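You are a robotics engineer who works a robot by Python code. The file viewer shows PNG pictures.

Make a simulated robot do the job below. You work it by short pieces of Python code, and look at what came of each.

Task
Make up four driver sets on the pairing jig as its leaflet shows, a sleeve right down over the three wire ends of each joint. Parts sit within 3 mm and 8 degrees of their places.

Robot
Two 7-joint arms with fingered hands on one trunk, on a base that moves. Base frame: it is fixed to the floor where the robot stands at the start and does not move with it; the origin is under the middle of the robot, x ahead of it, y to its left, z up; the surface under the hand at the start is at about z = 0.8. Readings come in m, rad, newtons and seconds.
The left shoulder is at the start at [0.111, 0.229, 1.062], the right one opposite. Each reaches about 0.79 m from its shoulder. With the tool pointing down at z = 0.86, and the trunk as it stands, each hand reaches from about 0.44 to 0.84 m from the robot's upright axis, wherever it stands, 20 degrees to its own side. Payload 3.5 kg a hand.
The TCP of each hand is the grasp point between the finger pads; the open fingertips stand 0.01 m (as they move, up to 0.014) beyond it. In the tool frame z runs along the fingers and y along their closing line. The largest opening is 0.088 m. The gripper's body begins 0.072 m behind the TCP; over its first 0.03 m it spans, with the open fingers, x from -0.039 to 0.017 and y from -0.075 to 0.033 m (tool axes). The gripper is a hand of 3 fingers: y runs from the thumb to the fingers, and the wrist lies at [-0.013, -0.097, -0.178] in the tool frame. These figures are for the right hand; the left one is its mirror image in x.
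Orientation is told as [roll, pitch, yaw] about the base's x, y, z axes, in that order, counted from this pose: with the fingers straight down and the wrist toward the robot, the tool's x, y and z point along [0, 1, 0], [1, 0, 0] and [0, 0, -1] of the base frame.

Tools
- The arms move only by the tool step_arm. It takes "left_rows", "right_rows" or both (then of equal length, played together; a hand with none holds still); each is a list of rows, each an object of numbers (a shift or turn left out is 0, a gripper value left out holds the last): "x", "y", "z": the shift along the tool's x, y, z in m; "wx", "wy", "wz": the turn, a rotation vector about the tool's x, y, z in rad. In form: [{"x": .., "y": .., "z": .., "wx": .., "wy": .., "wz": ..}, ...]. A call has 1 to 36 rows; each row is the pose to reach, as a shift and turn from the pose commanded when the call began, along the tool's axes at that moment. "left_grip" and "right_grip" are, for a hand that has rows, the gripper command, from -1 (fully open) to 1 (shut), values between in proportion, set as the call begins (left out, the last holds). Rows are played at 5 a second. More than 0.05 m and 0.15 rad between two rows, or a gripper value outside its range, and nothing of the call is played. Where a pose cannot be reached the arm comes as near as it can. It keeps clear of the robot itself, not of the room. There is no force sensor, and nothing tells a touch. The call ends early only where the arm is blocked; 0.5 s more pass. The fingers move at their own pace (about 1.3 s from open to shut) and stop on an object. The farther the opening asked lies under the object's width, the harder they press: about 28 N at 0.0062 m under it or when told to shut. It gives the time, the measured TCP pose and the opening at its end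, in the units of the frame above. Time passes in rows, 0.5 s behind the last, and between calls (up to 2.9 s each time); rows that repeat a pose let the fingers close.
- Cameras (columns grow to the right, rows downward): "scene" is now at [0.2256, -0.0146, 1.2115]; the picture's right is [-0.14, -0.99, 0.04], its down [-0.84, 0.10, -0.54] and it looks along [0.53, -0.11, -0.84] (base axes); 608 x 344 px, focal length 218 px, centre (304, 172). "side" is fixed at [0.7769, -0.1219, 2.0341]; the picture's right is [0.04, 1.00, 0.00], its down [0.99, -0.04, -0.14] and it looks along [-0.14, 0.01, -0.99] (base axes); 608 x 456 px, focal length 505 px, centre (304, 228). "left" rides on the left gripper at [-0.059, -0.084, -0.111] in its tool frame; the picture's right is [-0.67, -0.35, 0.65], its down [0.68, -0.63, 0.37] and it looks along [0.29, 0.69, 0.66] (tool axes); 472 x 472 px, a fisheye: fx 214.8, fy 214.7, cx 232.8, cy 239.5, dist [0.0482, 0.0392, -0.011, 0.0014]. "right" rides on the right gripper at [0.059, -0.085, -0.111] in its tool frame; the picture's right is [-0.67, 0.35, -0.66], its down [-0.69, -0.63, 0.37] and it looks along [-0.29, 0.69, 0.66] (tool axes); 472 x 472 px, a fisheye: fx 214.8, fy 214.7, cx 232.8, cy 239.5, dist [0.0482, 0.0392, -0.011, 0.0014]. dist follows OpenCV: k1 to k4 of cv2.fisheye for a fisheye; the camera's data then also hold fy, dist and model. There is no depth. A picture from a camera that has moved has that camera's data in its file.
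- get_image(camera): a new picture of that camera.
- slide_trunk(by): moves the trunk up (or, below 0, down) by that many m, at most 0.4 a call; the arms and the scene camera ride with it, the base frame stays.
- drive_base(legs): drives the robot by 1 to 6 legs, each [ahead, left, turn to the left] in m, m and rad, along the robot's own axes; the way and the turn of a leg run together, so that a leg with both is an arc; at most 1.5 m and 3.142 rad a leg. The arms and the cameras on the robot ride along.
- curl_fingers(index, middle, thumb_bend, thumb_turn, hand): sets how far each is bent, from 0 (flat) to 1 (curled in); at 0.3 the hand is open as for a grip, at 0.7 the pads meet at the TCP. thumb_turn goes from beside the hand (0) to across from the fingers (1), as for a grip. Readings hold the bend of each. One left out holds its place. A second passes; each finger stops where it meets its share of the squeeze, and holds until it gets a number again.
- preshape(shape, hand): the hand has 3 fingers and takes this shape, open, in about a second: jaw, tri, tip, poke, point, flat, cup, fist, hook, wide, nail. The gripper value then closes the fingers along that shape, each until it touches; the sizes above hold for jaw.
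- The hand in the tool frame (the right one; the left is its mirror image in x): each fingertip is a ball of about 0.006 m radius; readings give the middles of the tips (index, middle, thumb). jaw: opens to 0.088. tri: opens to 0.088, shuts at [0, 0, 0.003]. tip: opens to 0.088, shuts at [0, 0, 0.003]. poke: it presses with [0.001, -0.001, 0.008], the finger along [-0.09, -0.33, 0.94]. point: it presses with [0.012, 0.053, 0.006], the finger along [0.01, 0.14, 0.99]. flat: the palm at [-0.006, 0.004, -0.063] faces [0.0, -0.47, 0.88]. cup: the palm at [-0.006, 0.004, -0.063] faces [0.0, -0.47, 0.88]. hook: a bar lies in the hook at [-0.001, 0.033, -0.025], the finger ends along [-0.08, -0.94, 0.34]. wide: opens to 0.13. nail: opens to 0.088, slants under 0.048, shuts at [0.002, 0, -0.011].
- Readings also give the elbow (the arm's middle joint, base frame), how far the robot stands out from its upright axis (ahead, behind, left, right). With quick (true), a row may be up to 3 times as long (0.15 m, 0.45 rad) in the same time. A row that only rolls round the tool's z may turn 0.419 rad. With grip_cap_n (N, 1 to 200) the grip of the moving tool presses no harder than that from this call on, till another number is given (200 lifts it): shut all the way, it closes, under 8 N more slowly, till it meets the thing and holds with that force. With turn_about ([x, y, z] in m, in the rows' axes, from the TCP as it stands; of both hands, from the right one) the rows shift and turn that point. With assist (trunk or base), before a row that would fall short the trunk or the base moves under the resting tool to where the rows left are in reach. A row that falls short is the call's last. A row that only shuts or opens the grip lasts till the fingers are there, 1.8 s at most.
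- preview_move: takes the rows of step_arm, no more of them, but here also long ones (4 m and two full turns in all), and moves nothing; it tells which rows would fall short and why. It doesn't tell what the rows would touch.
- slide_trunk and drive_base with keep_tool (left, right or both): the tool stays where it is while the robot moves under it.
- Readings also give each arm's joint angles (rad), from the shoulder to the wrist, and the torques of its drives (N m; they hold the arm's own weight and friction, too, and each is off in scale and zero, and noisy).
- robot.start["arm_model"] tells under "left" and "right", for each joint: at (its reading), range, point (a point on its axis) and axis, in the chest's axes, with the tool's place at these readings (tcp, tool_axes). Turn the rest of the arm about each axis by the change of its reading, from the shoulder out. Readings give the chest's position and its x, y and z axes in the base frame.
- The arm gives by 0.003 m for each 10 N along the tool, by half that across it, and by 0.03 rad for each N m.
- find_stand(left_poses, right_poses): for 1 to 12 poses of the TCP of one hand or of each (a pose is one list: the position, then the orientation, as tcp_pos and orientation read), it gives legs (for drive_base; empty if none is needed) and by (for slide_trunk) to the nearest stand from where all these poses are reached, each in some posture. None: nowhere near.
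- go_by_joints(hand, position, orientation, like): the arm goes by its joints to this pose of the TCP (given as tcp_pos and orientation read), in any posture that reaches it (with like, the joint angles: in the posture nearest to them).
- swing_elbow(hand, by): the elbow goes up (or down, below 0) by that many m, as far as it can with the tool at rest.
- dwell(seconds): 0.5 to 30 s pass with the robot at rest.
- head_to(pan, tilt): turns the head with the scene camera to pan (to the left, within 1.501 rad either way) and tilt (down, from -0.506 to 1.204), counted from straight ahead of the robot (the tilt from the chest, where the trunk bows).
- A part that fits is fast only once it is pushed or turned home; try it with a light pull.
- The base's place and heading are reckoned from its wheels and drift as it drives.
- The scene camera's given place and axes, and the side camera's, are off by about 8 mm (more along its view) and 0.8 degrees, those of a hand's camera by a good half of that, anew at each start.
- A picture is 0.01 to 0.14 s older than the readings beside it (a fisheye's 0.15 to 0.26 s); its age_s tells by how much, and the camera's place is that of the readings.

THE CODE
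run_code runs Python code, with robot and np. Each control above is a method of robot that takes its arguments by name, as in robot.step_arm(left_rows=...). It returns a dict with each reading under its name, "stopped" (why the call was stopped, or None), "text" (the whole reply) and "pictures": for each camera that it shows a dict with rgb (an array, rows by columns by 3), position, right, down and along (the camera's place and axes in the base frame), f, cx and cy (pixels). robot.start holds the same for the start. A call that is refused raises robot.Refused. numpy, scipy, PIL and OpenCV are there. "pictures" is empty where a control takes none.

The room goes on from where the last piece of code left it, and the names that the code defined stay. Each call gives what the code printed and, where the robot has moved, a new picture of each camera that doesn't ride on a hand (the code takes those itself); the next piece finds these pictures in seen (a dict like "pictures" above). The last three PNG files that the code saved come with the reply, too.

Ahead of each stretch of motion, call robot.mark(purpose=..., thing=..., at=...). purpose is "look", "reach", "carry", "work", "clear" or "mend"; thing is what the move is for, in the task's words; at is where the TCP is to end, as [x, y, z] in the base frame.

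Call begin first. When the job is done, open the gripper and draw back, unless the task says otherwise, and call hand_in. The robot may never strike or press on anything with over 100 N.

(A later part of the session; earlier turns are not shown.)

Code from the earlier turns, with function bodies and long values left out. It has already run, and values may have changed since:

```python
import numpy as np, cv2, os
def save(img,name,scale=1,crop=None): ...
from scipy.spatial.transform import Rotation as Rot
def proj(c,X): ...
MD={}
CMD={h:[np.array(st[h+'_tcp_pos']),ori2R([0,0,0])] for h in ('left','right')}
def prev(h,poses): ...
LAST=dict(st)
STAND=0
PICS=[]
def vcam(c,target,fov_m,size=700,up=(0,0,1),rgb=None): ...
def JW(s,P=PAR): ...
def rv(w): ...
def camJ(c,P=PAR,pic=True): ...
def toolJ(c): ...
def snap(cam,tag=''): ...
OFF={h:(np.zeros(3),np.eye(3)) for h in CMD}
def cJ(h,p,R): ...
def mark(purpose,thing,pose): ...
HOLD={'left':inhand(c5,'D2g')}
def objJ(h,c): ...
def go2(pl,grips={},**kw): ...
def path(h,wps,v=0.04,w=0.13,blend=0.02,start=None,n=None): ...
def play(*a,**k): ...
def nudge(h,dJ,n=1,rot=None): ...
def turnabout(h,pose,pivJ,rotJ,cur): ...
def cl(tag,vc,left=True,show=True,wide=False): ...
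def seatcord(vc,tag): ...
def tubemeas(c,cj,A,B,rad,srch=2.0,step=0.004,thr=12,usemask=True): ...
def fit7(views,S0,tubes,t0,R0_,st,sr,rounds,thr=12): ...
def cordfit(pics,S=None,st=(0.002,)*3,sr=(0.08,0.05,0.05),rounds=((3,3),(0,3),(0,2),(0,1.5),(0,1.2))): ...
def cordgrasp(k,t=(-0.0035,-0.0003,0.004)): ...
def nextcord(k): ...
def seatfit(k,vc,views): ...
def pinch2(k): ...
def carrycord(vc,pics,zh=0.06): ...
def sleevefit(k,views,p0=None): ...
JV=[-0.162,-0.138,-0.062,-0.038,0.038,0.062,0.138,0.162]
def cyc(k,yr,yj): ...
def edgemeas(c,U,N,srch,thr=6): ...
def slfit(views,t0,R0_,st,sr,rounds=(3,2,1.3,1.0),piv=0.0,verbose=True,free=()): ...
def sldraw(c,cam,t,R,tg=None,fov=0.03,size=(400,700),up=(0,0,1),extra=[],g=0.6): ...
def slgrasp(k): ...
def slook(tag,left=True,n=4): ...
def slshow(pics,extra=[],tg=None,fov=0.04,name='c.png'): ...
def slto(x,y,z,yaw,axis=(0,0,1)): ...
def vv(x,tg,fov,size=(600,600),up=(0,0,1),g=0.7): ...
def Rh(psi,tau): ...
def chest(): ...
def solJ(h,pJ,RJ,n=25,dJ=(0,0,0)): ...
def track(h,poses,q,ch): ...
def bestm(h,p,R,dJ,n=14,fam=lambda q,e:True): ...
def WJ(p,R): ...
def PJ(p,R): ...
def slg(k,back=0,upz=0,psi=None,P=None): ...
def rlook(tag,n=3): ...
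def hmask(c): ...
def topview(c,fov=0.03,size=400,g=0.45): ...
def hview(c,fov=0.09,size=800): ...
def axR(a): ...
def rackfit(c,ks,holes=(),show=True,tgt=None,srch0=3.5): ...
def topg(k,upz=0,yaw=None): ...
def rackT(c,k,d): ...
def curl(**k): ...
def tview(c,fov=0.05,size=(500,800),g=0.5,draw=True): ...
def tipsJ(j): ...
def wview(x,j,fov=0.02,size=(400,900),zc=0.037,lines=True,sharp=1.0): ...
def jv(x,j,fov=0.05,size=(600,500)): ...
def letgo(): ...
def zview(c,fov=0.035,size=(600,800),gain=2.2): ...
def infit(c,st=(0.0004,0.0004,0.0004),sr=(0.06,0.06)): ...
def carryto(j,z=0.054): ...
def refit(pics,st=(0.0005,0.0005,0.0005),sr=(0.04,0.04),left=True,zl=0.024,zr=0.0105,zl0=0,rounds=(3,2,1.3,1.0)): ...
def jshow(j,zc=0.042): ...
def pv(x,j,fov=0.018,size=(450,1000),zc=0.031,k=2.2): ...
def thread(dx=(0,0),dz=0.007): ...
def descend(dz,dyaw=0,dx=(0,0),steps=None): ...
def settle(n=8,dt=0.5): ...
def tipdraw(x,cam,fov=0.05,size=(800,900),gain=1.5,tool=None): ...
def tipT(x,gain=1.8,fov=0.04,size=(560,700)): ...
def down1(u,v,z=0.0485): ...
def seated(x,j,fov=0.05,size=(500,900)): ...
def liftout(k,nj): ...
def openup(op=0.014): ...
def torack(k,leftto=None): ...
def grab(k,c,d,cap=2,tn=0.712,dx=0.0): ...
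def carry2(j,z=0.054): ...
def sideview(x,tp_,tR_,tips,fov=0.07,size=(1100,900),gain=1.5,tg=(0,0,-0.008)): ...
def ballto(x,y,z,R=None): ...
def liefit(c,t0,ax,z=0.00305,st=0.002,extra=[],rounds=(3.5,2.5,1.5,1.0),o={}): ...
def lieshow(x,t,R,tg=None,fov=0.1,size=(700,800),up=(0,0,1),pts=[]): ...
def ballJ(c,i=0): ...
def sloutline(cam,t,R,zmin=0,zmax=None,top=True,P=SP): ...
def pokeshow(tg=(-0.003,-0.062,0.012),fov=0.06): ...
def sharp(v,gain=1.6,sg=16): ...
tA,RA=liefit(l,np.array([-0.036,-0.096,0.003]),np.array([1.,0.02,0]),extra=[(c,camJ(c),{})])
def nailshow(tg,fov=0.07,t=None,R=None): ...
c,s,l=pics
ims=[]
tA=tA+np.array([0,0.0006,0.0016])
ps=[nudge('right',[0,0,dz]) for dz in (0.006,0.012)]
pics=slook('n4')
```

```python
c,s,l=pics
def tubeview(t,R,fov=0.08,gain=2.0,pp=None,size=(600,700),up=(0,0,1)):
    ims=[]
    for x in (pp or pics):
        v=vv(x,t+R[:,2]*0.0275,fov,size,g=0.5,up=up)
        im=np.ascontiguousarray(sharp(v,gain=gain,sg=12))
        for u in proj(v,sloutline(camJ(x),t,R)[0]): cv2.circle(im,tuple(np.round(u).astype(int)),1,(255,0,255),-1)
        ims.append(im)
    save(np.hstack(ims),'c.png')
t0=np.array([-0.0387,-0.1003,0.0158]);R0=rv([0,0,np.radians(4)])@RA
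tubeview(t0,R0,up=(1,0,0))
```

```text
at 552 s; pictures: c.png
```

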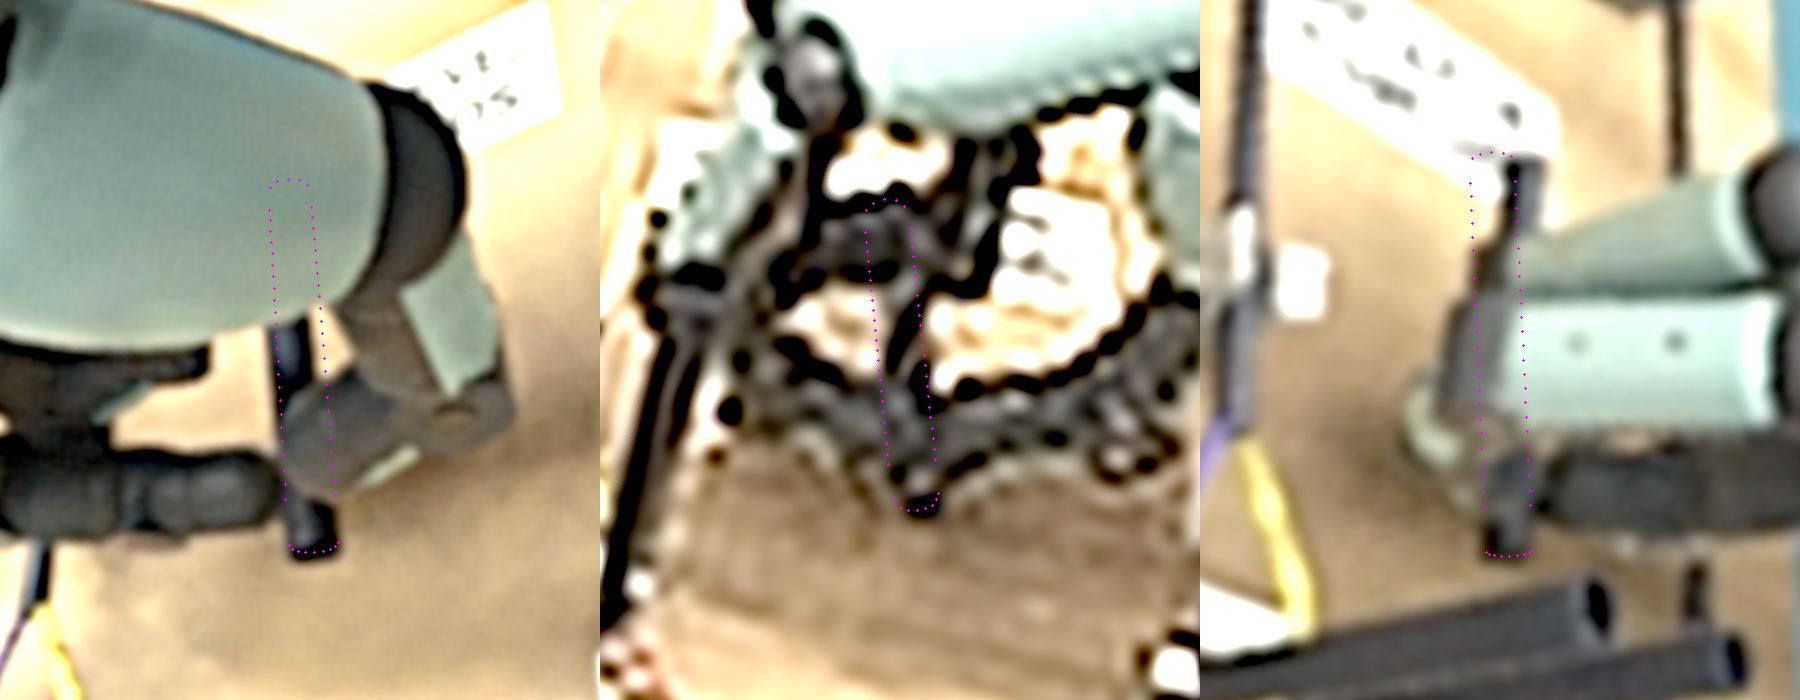

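```python
def bare(x,dark=130):
    y={k:v for k,v in x.items() if k not in('mask','_G','_valid','_m','hmask')};y['dark']=dark;return y
print([k for k in c.keys()])
def frameax(ax):
    ax=np.array(ax,float)/np.linalg.norm(ax);a=np.array([0,1.,0]) if abs(ax[1])<0.8 else np.array([1.,0,0]);x=np.cross(a,ax);x/=np.linalg.norm(x);return np.stack([x,np.cross(ax,x),ax],1)
top=np.array([-0.0392,-0.1005,0.0152]);mo=np.array([0.0155,-0.0965,0.0205]);Rm=frameax(top-mo);tm=top-Rm[:,2]*0.055
tubeview(tm,Rm,up=(1,0,0))
```

```text
['position', 'right', 'down', 'along', 'f', 'cx', 'cy', 'fy', 'dist', 'model', 'age_s', 'rgb', 'cam', 'stand', 'tag', 'id', 'state', 'given', '_R', '_valid', ('_ch', 0), ('_ch', 2), 'avg']
at 552 s; pictures: c.png
```

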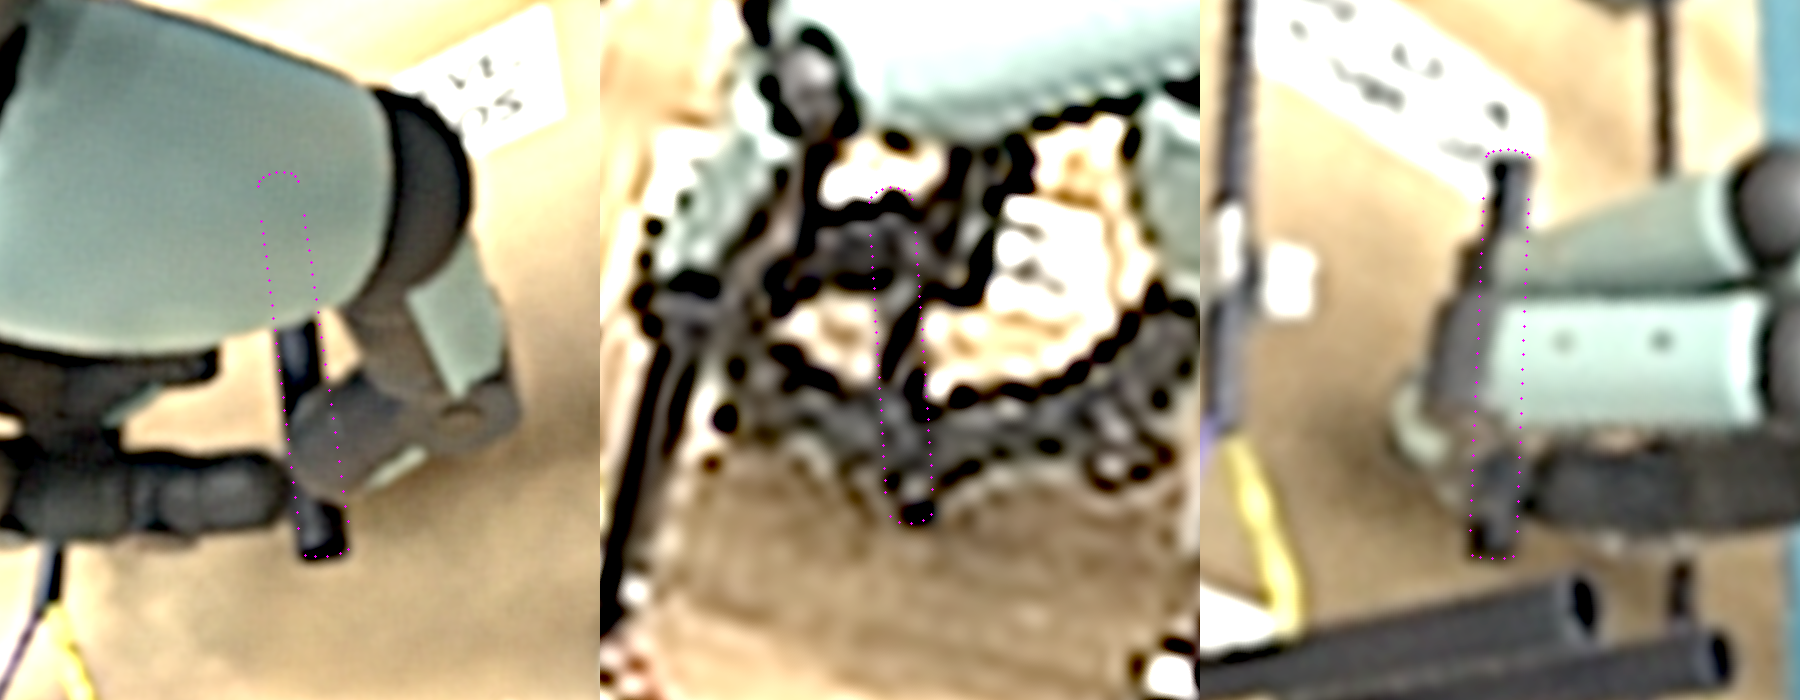

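```python
cb,lb=bare(c),bare(l)
V=[(cb,camJ(c),dict(zmin=0.0255,zmax=0.031)),(cb,camJ(c),dict(zmin=0.0495)),(lb,camJ(l),dict(zmax=0.009)),(lb,camJ(l),dict(zmin=0.0495))]
tm,Rm=slfit(V,tm,Rm,(0.001,0.001,0.001),(0.06,0.06),rounds=(2,1.3,1.0),piv=0.045)
tp,tR=toolJ(c);HOLD['right']=(tR.T@(tm-tp),tR.T@Rm)
print('mouth tool',np.round(HOLD['right'][0]*1000,1),'axis tool',np.round(HOLD['right'][1][:,2],3),'top',np.round((HOLD['right'][0]+0.055*HOLD['right'][1][:,2])*1000,1))
tubeview(tm,Rm,up=(1,0,0))
def lvl(psi,mouth,H=None):
    """tool pose (J) with the held tube upright, mouth at a J point, hand heading psi"""
    t,Rr=HOLD['right'] if H is None else H;R=Rh(psi,0);a=R@Rr[:,2];k=np.cross(a,[0,0,1.]);R=rv(k/np.linalg.norm(k)*np.arcsin(np.linalg.norm(k)))@R
    return np.array(mouth)-R@t,R
rg=MD['right']['rng'];print(np.round(rg,2))
for psi in (10,25,40,55,70,85):
    p,R=lvl(psi,[-0.0702,-0.138,0.054]);S=solJ('right',p,R,20)
    print(psi,np.round(p*1000))
    for q,e in sorted(S,key=lambda x:-np.minimum(x[0]-rg[:,0],rg[:,1]-x[0]).min())[:3]: print('    ',np.round(q,2),np.round(e,3),round(np.minimum(q-rg[:,0],rg[:,1]-q).min(),2))
print(LAST['right_joint angles'])
```

```text
slfit n [[6, 0, 0], [3, 0, 5], [4, 9, 0], [2, 0, 5]] med 0.1 dx [ -0.1   0.4   0.7  -8.5 -16.4] bias [ 0.16  0.12 -0.02  0.04] sig mouth [0.18 0.3  0.29] {}
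mouth tool [-42.2   0.4 -10. ] axis tool [ 0.992 -0.061  0.111] top [12.4 -3.  -3.9]
[[-1.15  2.97]
 [-0.4   2.57]
 [-2.57  2.57]
 [ 0.03  2.51]
 [-2.86  2.86]
 [-2.86  2.86]
 [-3.    3.  ]]
10 [ -65. -139.   97.]
     [ 0.91  0.59 -0.84  1.98  1.65  2.08 -0.86] [-0.37  -0.33   0.015] 0.54
     [ 1.22  0.78 -1.22  1.99  1.68  2.47 -0.8 ] [-0.318 -0.352  0.1  ] 0.39
     [ 1.99  0.7  -2.13  1.98  1.41 -2.67 -1.02] [-0.262 -0.271  0.279] 0.19
25 [ -64. -138.   97.]
     [ 1.6   0.99 -1.73  2.1   2.08  2.19 -0.19] [-0.3   -0.374  0.207] 0.42
     [ 0.91  0.82 -0.9   2.09 -0.09 -1.76 -2.61] [-0.377 -0.387  0.05 ] 0.39
     [ 0.9   0.81 -0.89  2.09 -0.1  -1.75 -2.62] [-0.379 -0.386  0.047] 0.38
40 [ -65. -136.   97.]
     [ 0.44  0.08 -0.06  2.09 -0.04 -0.72  2.13] [-0.501 -0.229 -0.079] 0.42
     [ 0.61  0.71 -0.51  2.1   2.3   1.07 -0.56] [-0.443 -0.384 -0.004] 0.41
     [ 1.66  1.13 -1.86  2.13  0.08 -1.74 -1.91] [-0.321 -0.404  0.233] 0.39
55 [ -65. -135.   97.]
     [ 0.49  0.56 -0.21  2.05  0.15 -0.57  2.4 ] [-0.476 -0.359 -0.036] 0.47
     [ 0.84  1.12 -0.85  2.07  2.31  0.86  0.06] [-0.413 -0.454  0.104] 0.45
     [ 1.05  1.22 -1.13  2.07  2.21  0.99  0.22] [-0.392 -0.457  0.149] 0.44
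70 [ -66. -134.   97.]
     [ 0.52  0.6  -0.12  1.92  1.06 -0.44  1.54] [-0.468 -0.371 -0.025] 0.59
     [ 0.57  0.83 -0.31  1.93  0.57 -0.24  2.12] [-0.456 -0.418  0.018] 0.59
     [ 0.59  0.88 -0.36  1.93  0.34 -0.22  2.38] [-0.452 -0.427  0.03 ] 0.58
85 [ -68. -133.   97.]
     [ 0.91  1.2  -0.84  1.76  0.71  0.3   2.08] [-0.409 -0.463  0.13 ] 0.75
     [ 0.66  0.9  -0.35  1.75  2.28 -0.35  0.58] [-0.436 -0.428  0.042] 0.58
     [ 1.75  1.28 -2.04  1.77  1.33  0.93  1.47] [-0.348 -0.431  0.263] 0.53
[1.407, 0.637, -0.621, 1.023, 2.135, -1.78, -0.499]
at 552 s; pictures: c.png
```

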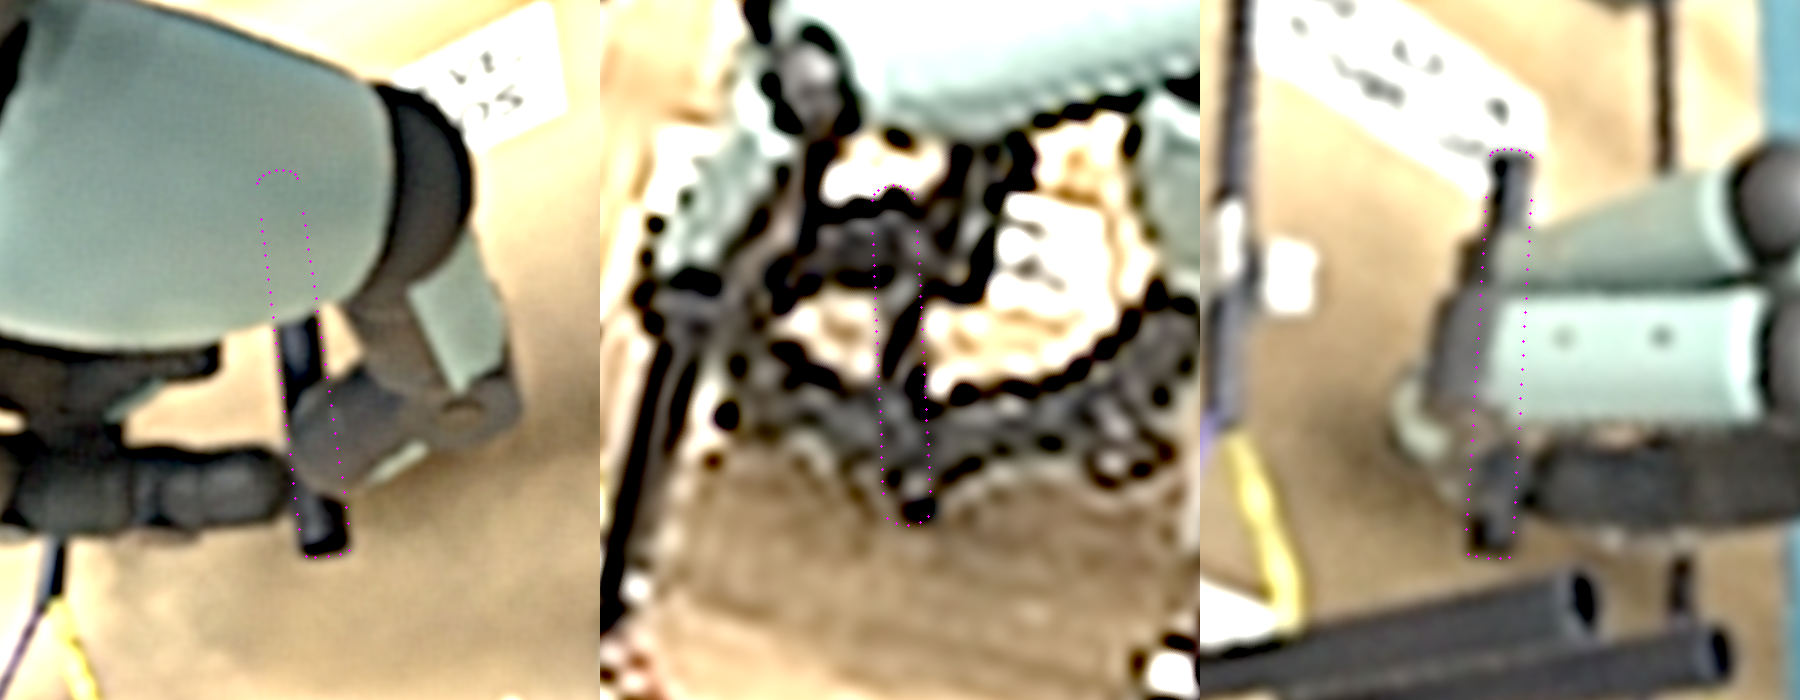

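```python
import itertools
def handpts():
    P=[(np.array([x,y,z])/1000,0.0) for x in (-39,17) for y in (-75,-20,33) for z in (-72,-102)]
    P+=[(np.array(p)/1000,r/1000) for p,r in [((-13,-97,-178),42),((-13,-70,-135),35),((59,-85,-111),25),((2,5,-10),8),((2,20,-18),8),((2,40,-40),9),((-9,38,-45),9),((-8,15,-35),8),((-7,-2,-45),7),((2,-9,-12),8),((2,-27,-22),9),((0,-44,-55),14)]]
    return P
HP=handpts()
def clear(p,R,installed=range(2,8),tube=True):
    out={'board':9,'sleeve':9,'wire':9}
    pts=list(HP)
    if tube: pts+=[(HOLD['right'][0]+HOLD['right'][1][:,2]*s_,0.003) for s_ in (0,0.02,0.04)]
    for q,r in pts:
        P=p+R@q
        fl=0.022 if (-0.15<P[0]<0.15 and abs(P[1])<0.19) else (0.011 if (P[0]>-0.15-r and -0.52<P[1]<-0.26) else (0.001 if (P[0]>-0.16-r and abs(P[1])<0.22+r) else (-0.009 if P[0]>-0.19-r else -1)))
        out['board']=min(out['board'],P[2]-r-fl)
        for j in range(8):
            top=0.0705 if j in installed else 0.0476;d=np.linalg.norm([P[0]+0.0702,P[1]-JV[j],max(0,P[2]-top)])-r-0.003
            k='sleeve' if j in installed else 'wire';out[k]=min(out[k],d)
    return {k:round(v*1000) for k,v in out.items()}
def toJ(pose):
    Rj,tj=JW(STAND);return Rj.T@(pose[0]-OFF['right'][0]-tj),Rj.T@OFF['right'][1].T@pose[1]
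PSI=72
pE,RE=lvl(PSI,[-0.0702,-0.1375,0.058]);E=cJ('right',pE,RE)
R0=toJ(CMD['right'])[1];rvv=Rot.from_matrix(RE@R0.T).as_rotvec();print(np.degrees(np.linalg.norm(rvv)),np.round(rvv/np.linalg.norm(rvv),2))
W=[cJ('right',[-0.028,-0.098,0.035],R0),cJ('right',[-0.035,-0.112,0.085],rv(0.22*rvv)@R0),cJ('right',[-0.052,-0.128,0.118],rv(0.62*rvv)@R0),cJ('right',pE+[0,0,0.014],rv(0.96*rvv)@R0),E]
ps=path('right',W,0.009,0.11,0.006);print(len(ps))
for i,P in enumerate(ps[::2]): print(i*2,np.round(toJ(P)[0]*1000),clear(*toJ(P)))
print(prev('right',ps if len(ps)<=36 else ps[1::2]+[ps[-1]]))
for z in (0.046,0.033,0.028,0.022):
    p,R=lvl(PSI,[-0.0702,-0.138,z]);print(z,np.round(p*1000),clear(p,R,tube=False))
```

```text
136.37343449982026 [ 0.64  0.49 -0.6 ]
28
0 [-28. -97.  15.] {'board': -5, 'sleeve': 27, 'wire': 31}
2 [-28. -98.  33.] {'board': 13, 'sleeve': 28, 'wire': 31}
4 [ -30. -102.   50.] {'board': 30, 'sleeve': 36, 'wire': 32}
6 [ -32. -107.   67.] {'board': 44, 'sleeve': 44, 'wire': 37}
8 [ -35. -112.   83.] {'board': 56, 'sleeve': 54, 'wire': 45}
10 [ -39. -115.   92.] {'board': 58, 'sleeve': 60, 'wire': 47}
12 [ -42. -119.   99.] {'board': 59, 'sleeve': 67, 'wire': 50}
14 [ -46. -123.  107.] {'board': 60, 'sleeve': 73, 'wire': 52}
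16 [ -50. -126.  114.] {'board': 61, 'sleeve': 80, 'wire': 54}
18 [ -54. -129.  118.] {'board': 59, 'sleeve': 82, 'wire': 46}
20 [ -58. -130.  117.] {'board': 54, 'sleeve': 80, 'wire': 35}
22 [ -62. -131.  116.] {'board': 49, 'sleeve': 77, 'wire': 26}
24 [ -66. -133.  115.] {'board': 48, 'sleeve': 73, 'wire': 20}
26 [ -66. -133.  104.] {'board': 36, 'sleeve': 70, 'wire': 7}
every row is in reach
right fingertips at the last pose, as now bent (base frame): [[0.569, -0.333, 0.912], [0.558, -0.368, 0.899], [0.554, -0.333, 0.912]]
0.046 [ -66. -134.   89.] {'board': 29, 'sleeve': 72, 'wire': 20}
0.033 [ -66. -134.   76.] {'board': 16, 'sleeve': 70, 'wire': 8}
0.028 [ -66. -134.   71.] {'board': 11, 'sleeve': 70, 'wire': 4}
0.022 [ -66. -134.   65.] {'board': 5, 'sleeve': 70, 'wire': 1}
at 552 s; pictures: scene, side
```

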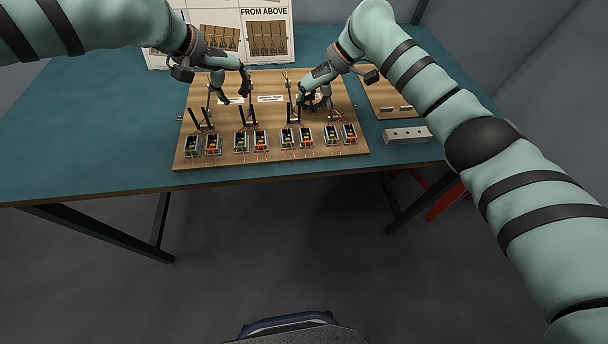

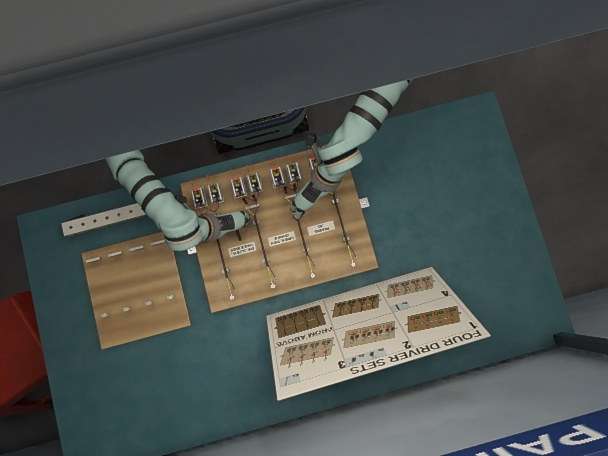

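```python
pE,RE=lvl(PSI,[-0.0702,-0.1375,0.061]);E=cJ('right',pE,RE)
W=[cJ('right',[-0.028,-0.098,0.035],R0),cJ('right',[-0.035,-0.112,0.085],rv(0.22*rvv)@R0),cJ('right',[-0.052,-0.128,0.118],rv(0.62*rvv)@R0),cJ('right',pE+[0,0,0.012],rv(0.96*rvv)@R0),E]
ps=path('right',W,0.009,0.10,0.006)
pl=path('left',[nudge('left',[0,-0.075,0.0])],0.04,0.1,0.002,n=len(ps)-6);pl=[CMD['left']]*6+list(pl)
print(len(ps),len(pl))
mark('carry','sleeve for set 4',E)
r=go2({'right':ps,'left':pl})
print(LAST['t'],LAST['right_fingertips'],LAST['right_opening'],LAST['right_joint angles'],LAST['right_elbow'])
c=snap('right','q0');l=snap('left','q0');save(np.hstack([c['rgb'],l['rgb']]),'c.png')
```

```text
29 29
right t 558.9 tcp [ 0.5638 -0.3221  0.9124] ori [ 1.681  0.059 -0.095] err mm [-0.  -0.5 -0.5] rot mrad [ 0. -1.  1.] open 0.001
left t 558.9 tcp [ 0.5746 -0.1834  0.8693] ori [ 0.002  0.005 -0.74 ] err mm [-0.3  0.3 -0.9] rot mrad [5. 2. 3.] open 0.0294
558.9 [[0.0022, 0.0045, -0.0093], [-0.0068, -0.0015, -0.0481], [0.002, -0.0093, -0.0116]] 0.001 [0.852, 1.203, -0.803, 1.948, 2.103, 0.365, 0.611] [0.2895, -0.7242, 0.9353]
at 559 s; pictures: scene, side, c.png
```

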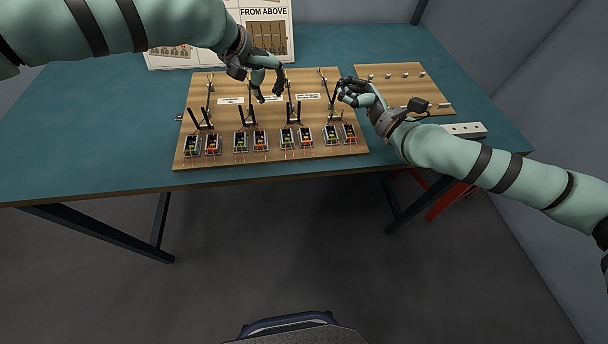

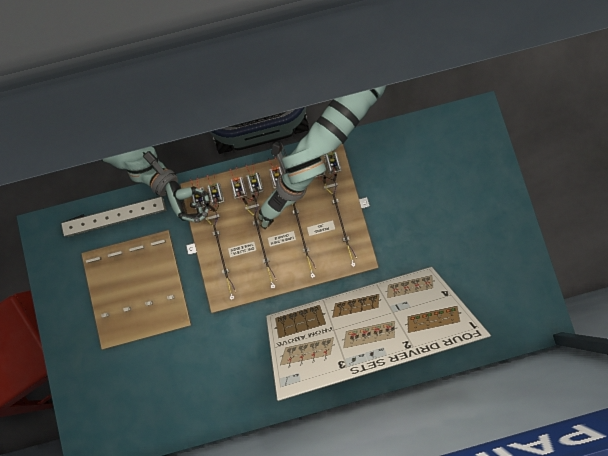

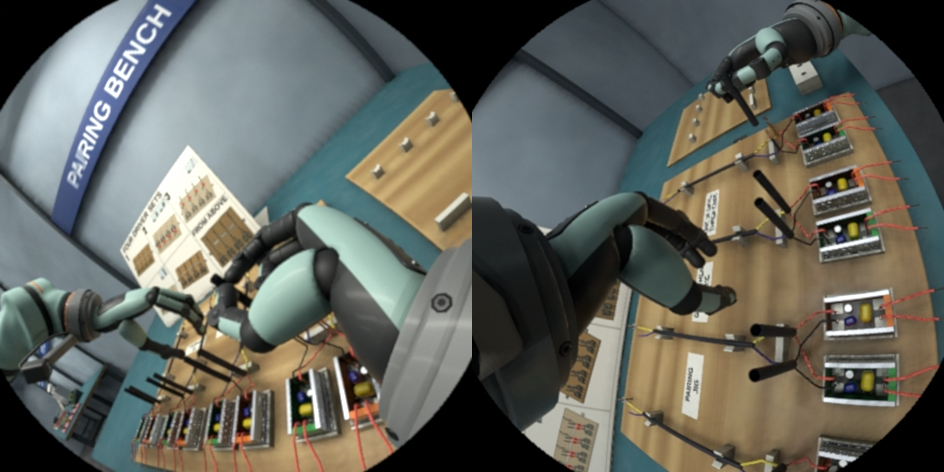

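```python
OF0=OFF['right']
pics=slook('q1',n=6);c,s,l=pics
tm,Rm=objJ('right',c);print(np.round(tm*1000,1),np.round(Rm[:,2],3))
def tubeview2(t,R,fov=0.09,gain=1.6,pp=None,size=(600,900),zc=None,pts=None):
    ims=[]
    for x in (pp or pics):
        tg=t+R[:,2]*0.018 if zc is None else np.r_[t[:2],zc]
        v=vv(x,tg,fov,size,g=0.5)
        im=np.ascontiguousarray(sharp(v,gain=gain,sg=12))
        for u in proj(v,sloutline(camJ(x),t,R)[0]): cv2.circle(im,tuple(np.round(u).astype(int)),1,(255,0,255),-1)
        if pts is not None:
            for u in proj(v,np.array(pts)): cv2.circle(im,tuple(np.round(u).astype(int)),2,(0,255,0),-1)
        ims.append(im)
    save(np.hstack(ims),'c.png')
print(np.round(np.array(tipsJ(1))*1000,1))
tubeview2(tm,Rm,fov=0.06,pts=tipsJ(1))
```

```text
470 q1 {'jig': (80, 0.2)} [ 0.25 -0.93 -0.54 -3.86  2.49 -3.09]
offset mm [-0.4  1.4  1.3] mrad [ 3.7 -1.7  1.9]
471 q1 {'jig': (158, 0.11)} [ 0.16  0.01  0.15 -0.85  0.67 -0.33]
472 q1 {'jig': (201, 0.1)} [-0.31 -0.36  0.21 -0.37 -0.29 -0.65]
[[0.0022, 0.0045, -0.0093], [-0.0068, -0.0015, -0.0481], [0.002, -0.0093, -0.0116]] 0.001 [ -65.4 -133.8  101.4]
[ -69.3 -138.4   58.5] [0.002 0.005 1.   ]
[[ -70.9 -139.1   45.5]
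 [ -70.9 -136.9   45.5]
 [ -69.  -138.    47.6]]
at 559 s; pictures: scene, side, c.png
```

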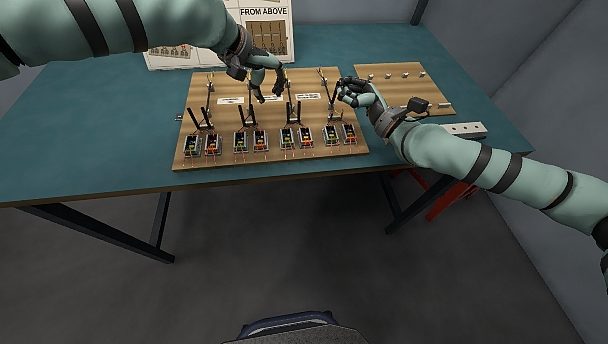

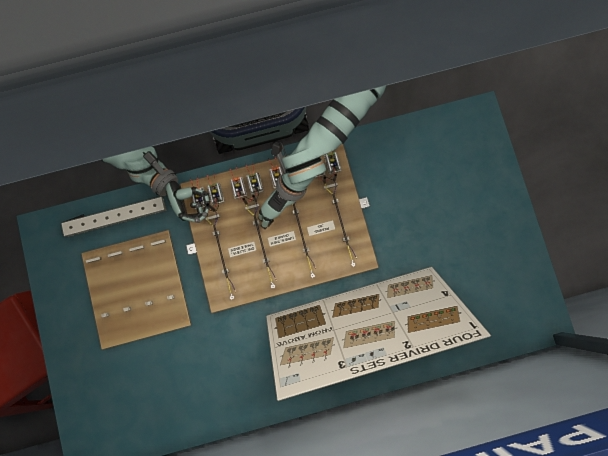

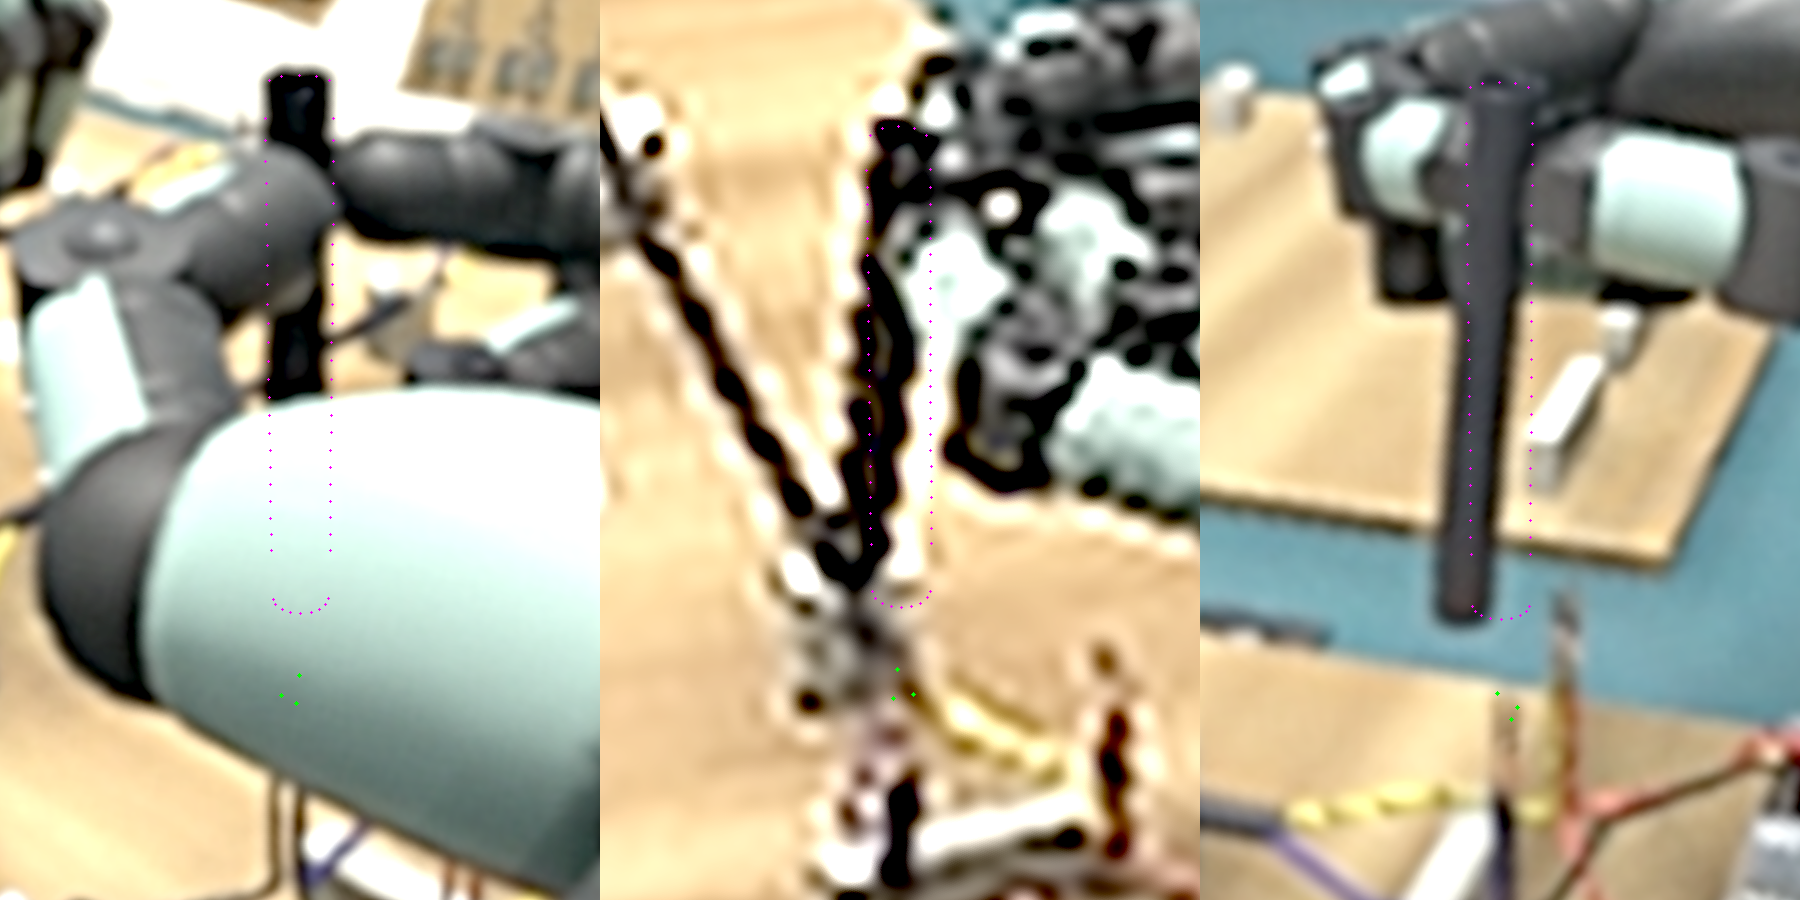

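```python
def nfit(tm,Rm,rounds=(2.5,1.8,1.3,1.0),sc=True,show=True,lz=0.030,lz0=0,sz=(0.008,0.026),cz=(0.0255,0.031),j=1):
    c,s,l=pics;cb,lb,sb=bare(c),bare(l,110),bare(s,110)
    V=[(cb,camJ(c),dict(zmin=cz[0],zmax=cz[1])),(cb,camJ(c),dict(zmin=0.0495)),(lb,camJ(l),dict(zmin=lz0,zmax=lz))]
    if sc: V.append((sb,camJ(s),dict(zmin=sz[0],zmax=sz[1])))
    tm,Rm=slfit(V,tm,Rm,(0.001,0.001,0.001),(0.08,0.08),rounds=rounds,piv=0.045)
    tp,tR=toolJ(c);H=(tR.T@(tm-tp),tR.T@Rm)
    print('mouth J',np.round(tm*1000,1),'axis',np.round(Rm[:,2],3),'| tool',np.round(H[0]*1000,1),np.round(H[1][:,2],3),'top',np.round((H[0]+0.055*H[1][:,2])*1000,1))
    if show: tubeview2(tm,Rm,fov=0.06,pts=tipsJ(j))
    return tm,Rm,H
top=tm+Rm[:,2]*0.055;mo=tm+np.array([0.0035,0.003,0]);Rg=frameax(top-mo);tg_=top-Rg[:,2]*0.055
t1,R1,H1=nfit(tg_,Rg,sc=False,show=False)
t1,R1,H1=nfit(t1,R1)
```

```text
slfit n [[6, 0, 0], [4, 0, 5], [26, 9, 0]] med 0.09 dx [-0.5 -0.3  0.6 20.4 -3.3] bias [-0.02 -0.01  0.14] sig mouth [0.14 0.33 0.19] {}
mouth J [ -66.2 -134.7   59.2] axis [-0.065 -0.07   0.995] | tool [-41.8   2.1  -5.5] [ 0.995 -0.101  0.019] top [12.9 -3.4 -4.5]
slfit n [[6, 0, 0], [4, 0, 5], [26, 9, 0], [18, 0, 0]] med 0.11 dx [-0.  -0.   0.  -2.9 -1.4] bias [ 0.   -0.01  0.14  0.03] sig mouth [0.14 0.26 0.18] {}
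mouth J [ -66.1 -134.9   59.2] axis [-0.066 -0.067  0.996] | tool [-41.8   2.2  -5.7] [ 0.994 -0.103  0.021] top [12.9 -3.4 -4.5]
at 559 s; pictures: c.png
```

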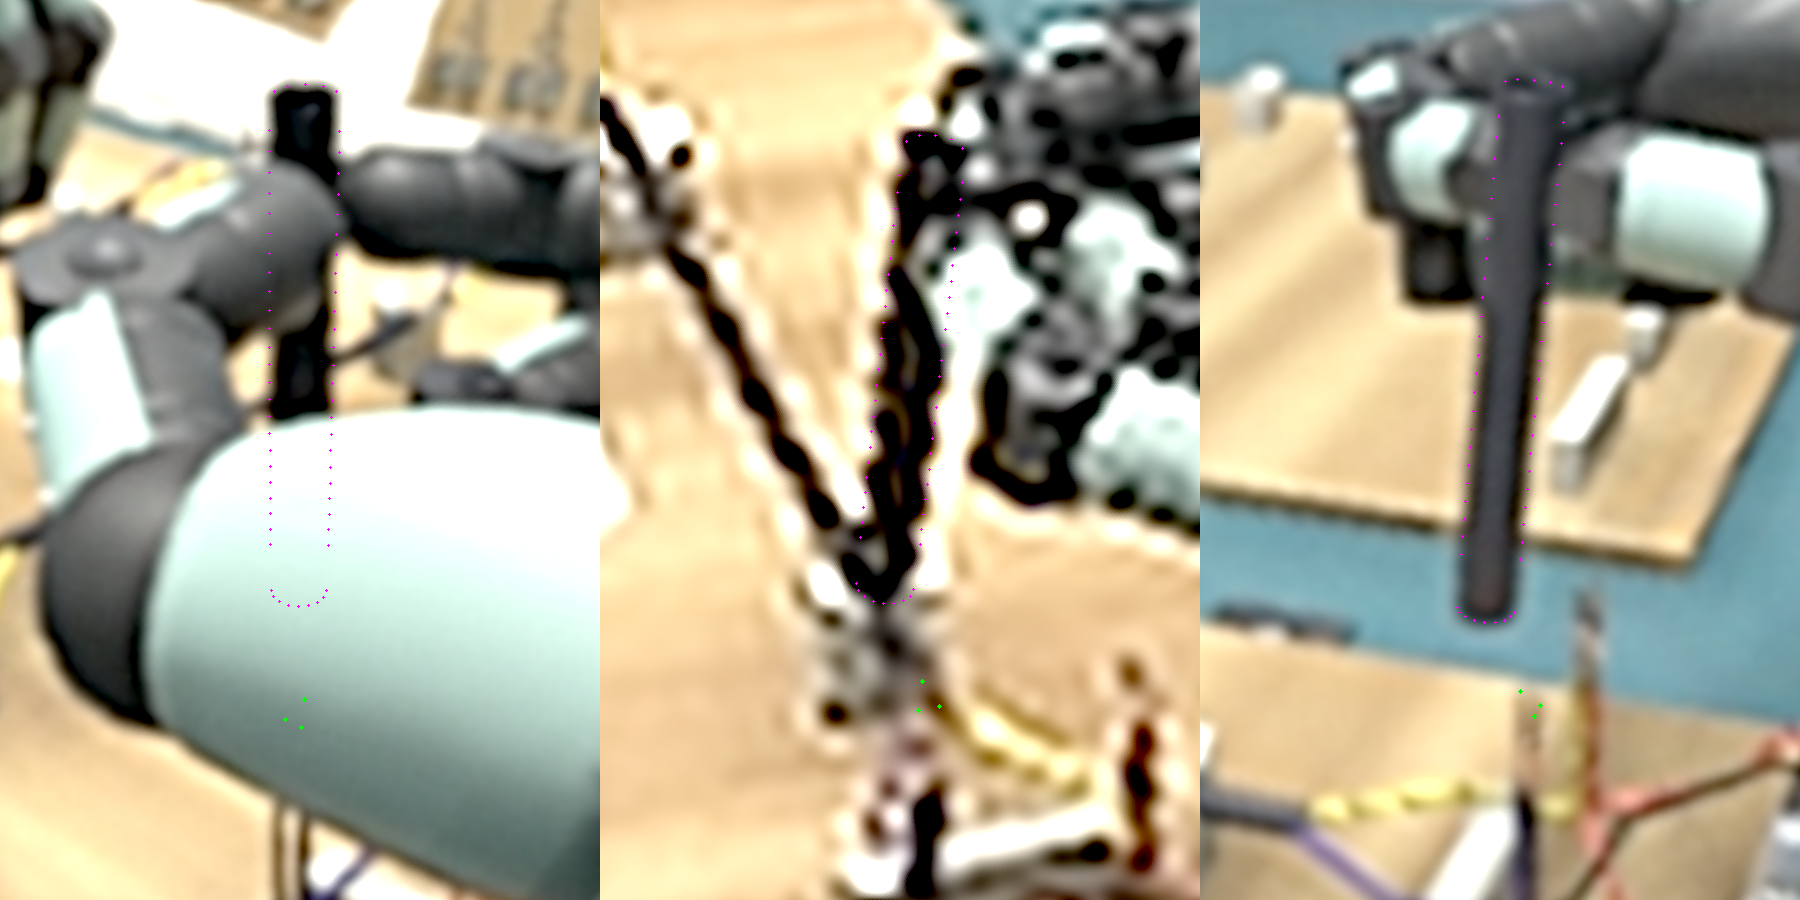

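```python
HOLD['right']=H1
```

```text
at 559 s; pictures: none, as the robot has not moved
```

```python
def tipgrid(j,ids,fov=0.016,zc=0.043,tips=None,size=(300,420)):
    ims=[]
    for i in ids:
        x=PICS[i];v=vcam(camJ(x),np.array([-0.0702,JV[j],zc]),fov,size,up=(0,0,1),rgb=x.get('avg'));im=v['rgb'].astype(np.float32)
        im=im+1.0*(im-cv2.GaussianBlur(im,(0,0),18));im=np.ascontiguousarray(np.clip((im-im.mean())*1.4+130,0,255).astype(np.uint8))
        for k,tp in enumerate(tipsJ(j) if tips is None else tips):
            cv2.circle(im,tuple(np.round(proj(v,np.array(tp))).astype(int)),3,[(255,0,0),(0,0,255),(0,200,0)][k],1)
        cv2.putText(im,str(i)+' '+str(np.round(camJ(x)['position']*1000).astype(int)),(4,14),0,0.45,(255,255,0),1);ims.append(im)
    return np.hstack(ims)
ids=[453,456,459,462,465,472]
save(np.vstack([tipgrid(1,ids),tipgrid(0,ids)]),'c.png')
```

```text
at 559 s; pictures: c.png
```

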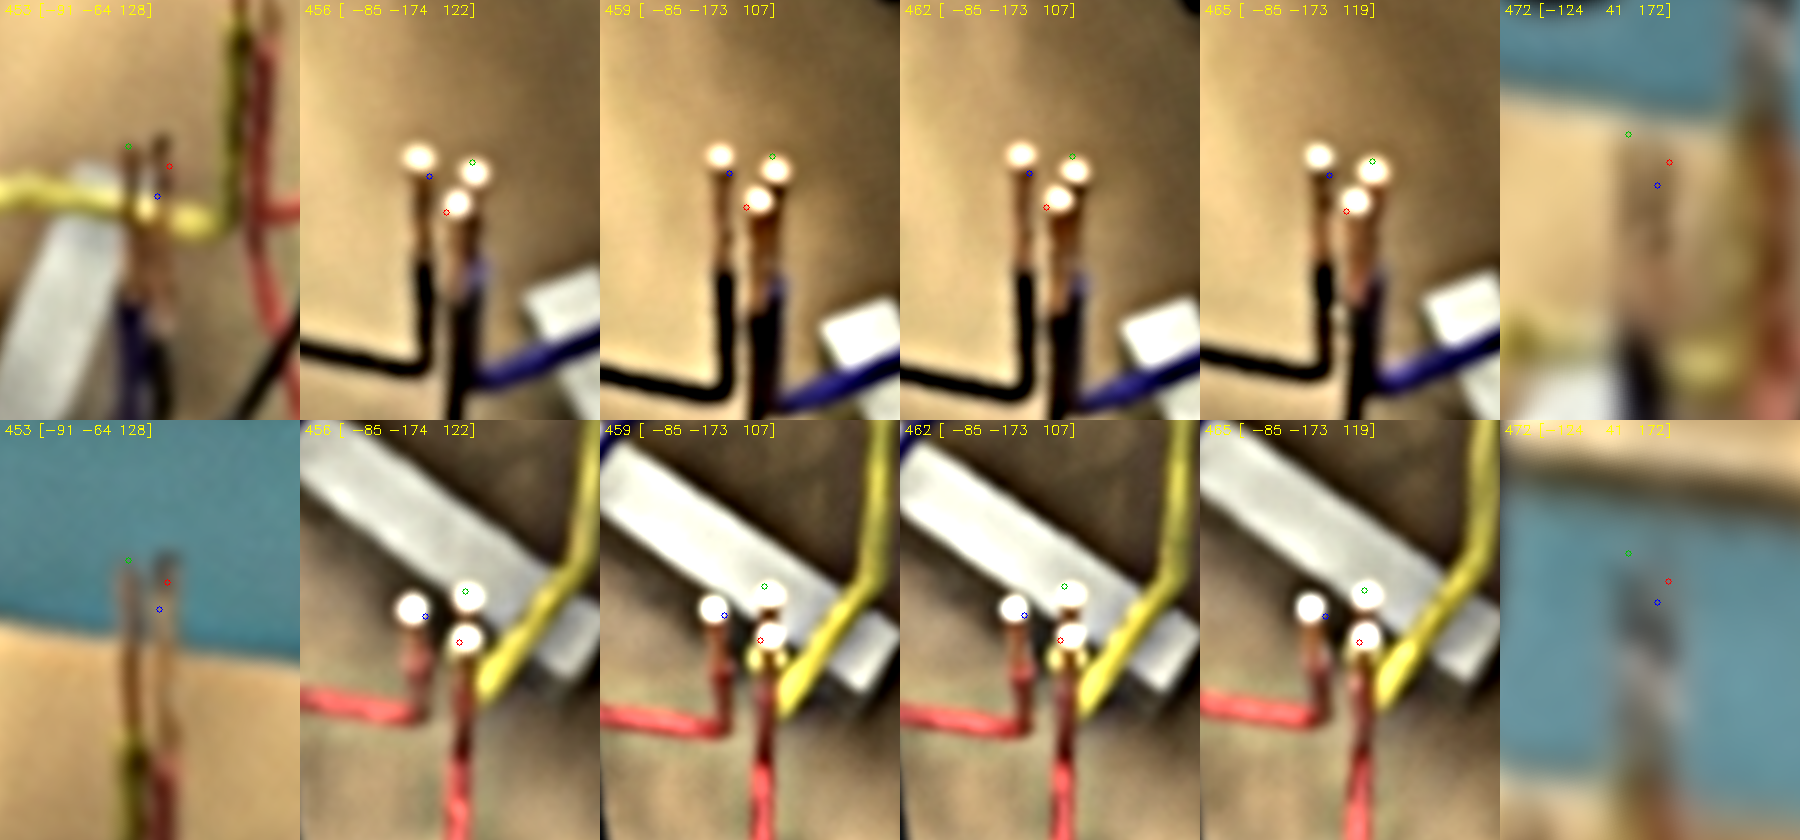

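```python
from scipy.optimize import least_squares
def vtip(j,i,fov=0.016,zc=0.043,size=(300,420)): x=PICS[i];return vcam(camJ(x),np.array([-0.0702,JV[j],zc]),fov,size,up=(0,0,1),rgb=x.get('avg'))
def tri(j,obs,z=None):
    Vs=[(vtip(j,i),np.array(u,float)) for i,u in obs]
    f=lambda P:np.concatenate([proj(v,np.array(P)/1000)-u for v,u in Vs]+([[ (P[2]-z)*50]] if z is not None else []))
    r=least_squares(f,[-70.2,JV[j]*1000,46]);return r.x,np.round(r.fun,1)
g1=tri(1,[(453,(130,152)),(456,(175,172)),(459,(176,170)),(465,(173,171))]);r1=tri(1,[(453,(162,142)),(456,(157,202)),(459,(158,198)),(465,(155,201))])
b1=tri(1,[(456,(118,157)),(459,(120,155)),(465,(118,156))],z=r1[0][2])
g0=tri(0,[(453,(128,150)),(456,(169,175)),(459,(170,174)),(465,(167,175))]);r0=tri(0,[(453,(167,137)),(456,(166,219)),(459,(171,215)),(465,(165,217))])
b0=tri(0,[(456,(112,189)),(459,(113,188)),(465,(110,188))],z=r0[0][2])
def circ(P):
    P=np.array(P)[:,:2];A=2*(P[1:]-P[0]);b=(P[1:]**2).sum(1)-(P[0]**2).sum();c_=np.linalg.solve(A,b);return c_,np.linalg.norm(P[0]-c_)
TIPS={}
for j,T in ((1,(r1,b1,g1)),(0,(r0,b0,g0))):
    for x in T: print(j,np.round(x[0],2),x[1])
    print('circle',circ([x[0] for x in T]),'mean',np.mean([x[0] for x in T],0));TIPS[j]=[x[0]/1000 for x in T]
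```

```text
1 [ -70.45 -139.47   46.81] [ 0.3  0.2 -0.4  0.9 -1.2 -1.6  1.9  0.6]
1 [ -71.24 -136.32   46.81] [ 0.8  0.7 -1.4 -1.7  0.6  1.  -0.1]
1 [ -68.97 -138.28   46.85] [-1.2 -0.2 -0.7  1.4 -1.6 -2.   1.3  1.2]
circle (array([ -70.5519, -137.82  ]), np.float64(1.6505880490157214)) mean [ -70.2191 -138.0238   46.8257]
0 [ -70.77 -163.52   46.9 ] [-0.3 -0.1  0.7 -0.2 -3.2 -0.2  2.3  0.7]
0 [ -71.25 -160.36   46.9 ] [-0.1  0.1 -1.6 -1.1  1.7  1.1 -0. ]
0 [ -68.92 -162.22   46.73] [-0.9 -0.2 -0.3  1.5 -1.6 -1.2  1.4  0.5]
circle (array([ -70.5489, -161.8694]), np.float64(1.6630181365556773)) mean [ -70.3179 -162.0347   46.8436]
at 559 s; pictures: none, as the robot has not moved
```

```python
BC={1:np.array([-0.0705,-0.13785]),0:np.array([-0.0705,-0.1619])}
def nmove(t,R,mouth,ax=(0,0,1.),plumb=1.0):
    """command that takes the tube from the measured pose (t,R) to mouth/axis"""
    a=R[:,2];k=np.cross(a,np.array(ax)/np.linalg.norm(ax));rot=plumb*k/np.linalg.norm(k)*np.arcsin(np.linalg.norm(k))
    tp,tR=toolJ(pics[0]);P=turnabout('right',CMD['right'],t,rot,tp);Rj,tj=JW(STAND)
    return P[0]+Rj@(np.array(mouth)-t),P[1]
E=nmove(t1,R1,np.r_[BC[1],0.052])
ps=path('right',[E],0.003,0.03,0.001);print(len(ps),prev('right',ps))
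mark('carry','sleeve for set 4',E)
r=play({'right':ps+[E]},{})
print(LAST['right_joint angles'])
pics=slook('q2',n=6);c,s,l=pics
t1,R1=objJ('right',c);print(np.round(t1*1000,1),np.round(R1[:,2],3))
tipsJ=lambda j:[tuple(x) for x in TIPS[j]]
t1,R1,H1=nfit(t1,R1)
```

```text
5 every row is in reach
right fingertips at the last pose, as now bent (base frame): [[0.567, -0.333, 0.908], [0.556, -0.37, 0.898], [0.552, -0.333, 0.909]]
right t 560.7 tcp [ 0.563  -0.3226  0.9057] ori [ 1.602  0.099 -0.101] err mm [ 0.7 -0.5  0.3] rot mrad [ 6. -4.  1.] open 0.001
[0.965, 1.286, -0.944, 1.981, 2.264, 0.396, 0.515]
473 q2 {'jig': (98, 0.1)} [-0.14 -0.94 -0.69 -3.41  1.47 -2.7 ]
offset mm [-0.7  2.3  0.3] mrad [-2.2  2.5  2.7]
474 q2 {'jig': (160, 0.1)} [ 0.16  0.05  0.19 -0.8   0.71 -0.35]
475 q2 {'jig': (200, 0.11)} [-0.28 -0.3   0.24 -0.68 -0.01 -0.6 ]
[[0.0022, 0.0045, -0.0093], [-0.0068, -0.0015, -0.0481], [0.002, -0.0093, -0.0116]] 0.001 [ -66.9 -134.9   94.9]
[ -70.2 -138.5   53. ] [-0.005 -0.005  1.   ]
slfit n [[6, 0, 0], [4, 0, 5], [26, 5, 0], [18, 0, 0]] med 0.1 dx [ 0.1  0.2 -0.  -8.4  1. ] bias [-0.   -0.01  0.09  0.01] sig mouth [0.15 0.25 0.19] {}
mouth J [ -70.2 -138.8   52.9] axis [-0.004  0.003  1.   ] | tool [-41.8   2.3  -5.9] [ 0.994 -0.105  0.029] top [12.9 -3.5 -4.3]
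at 561 s; pictures: scene, side, c.png
```

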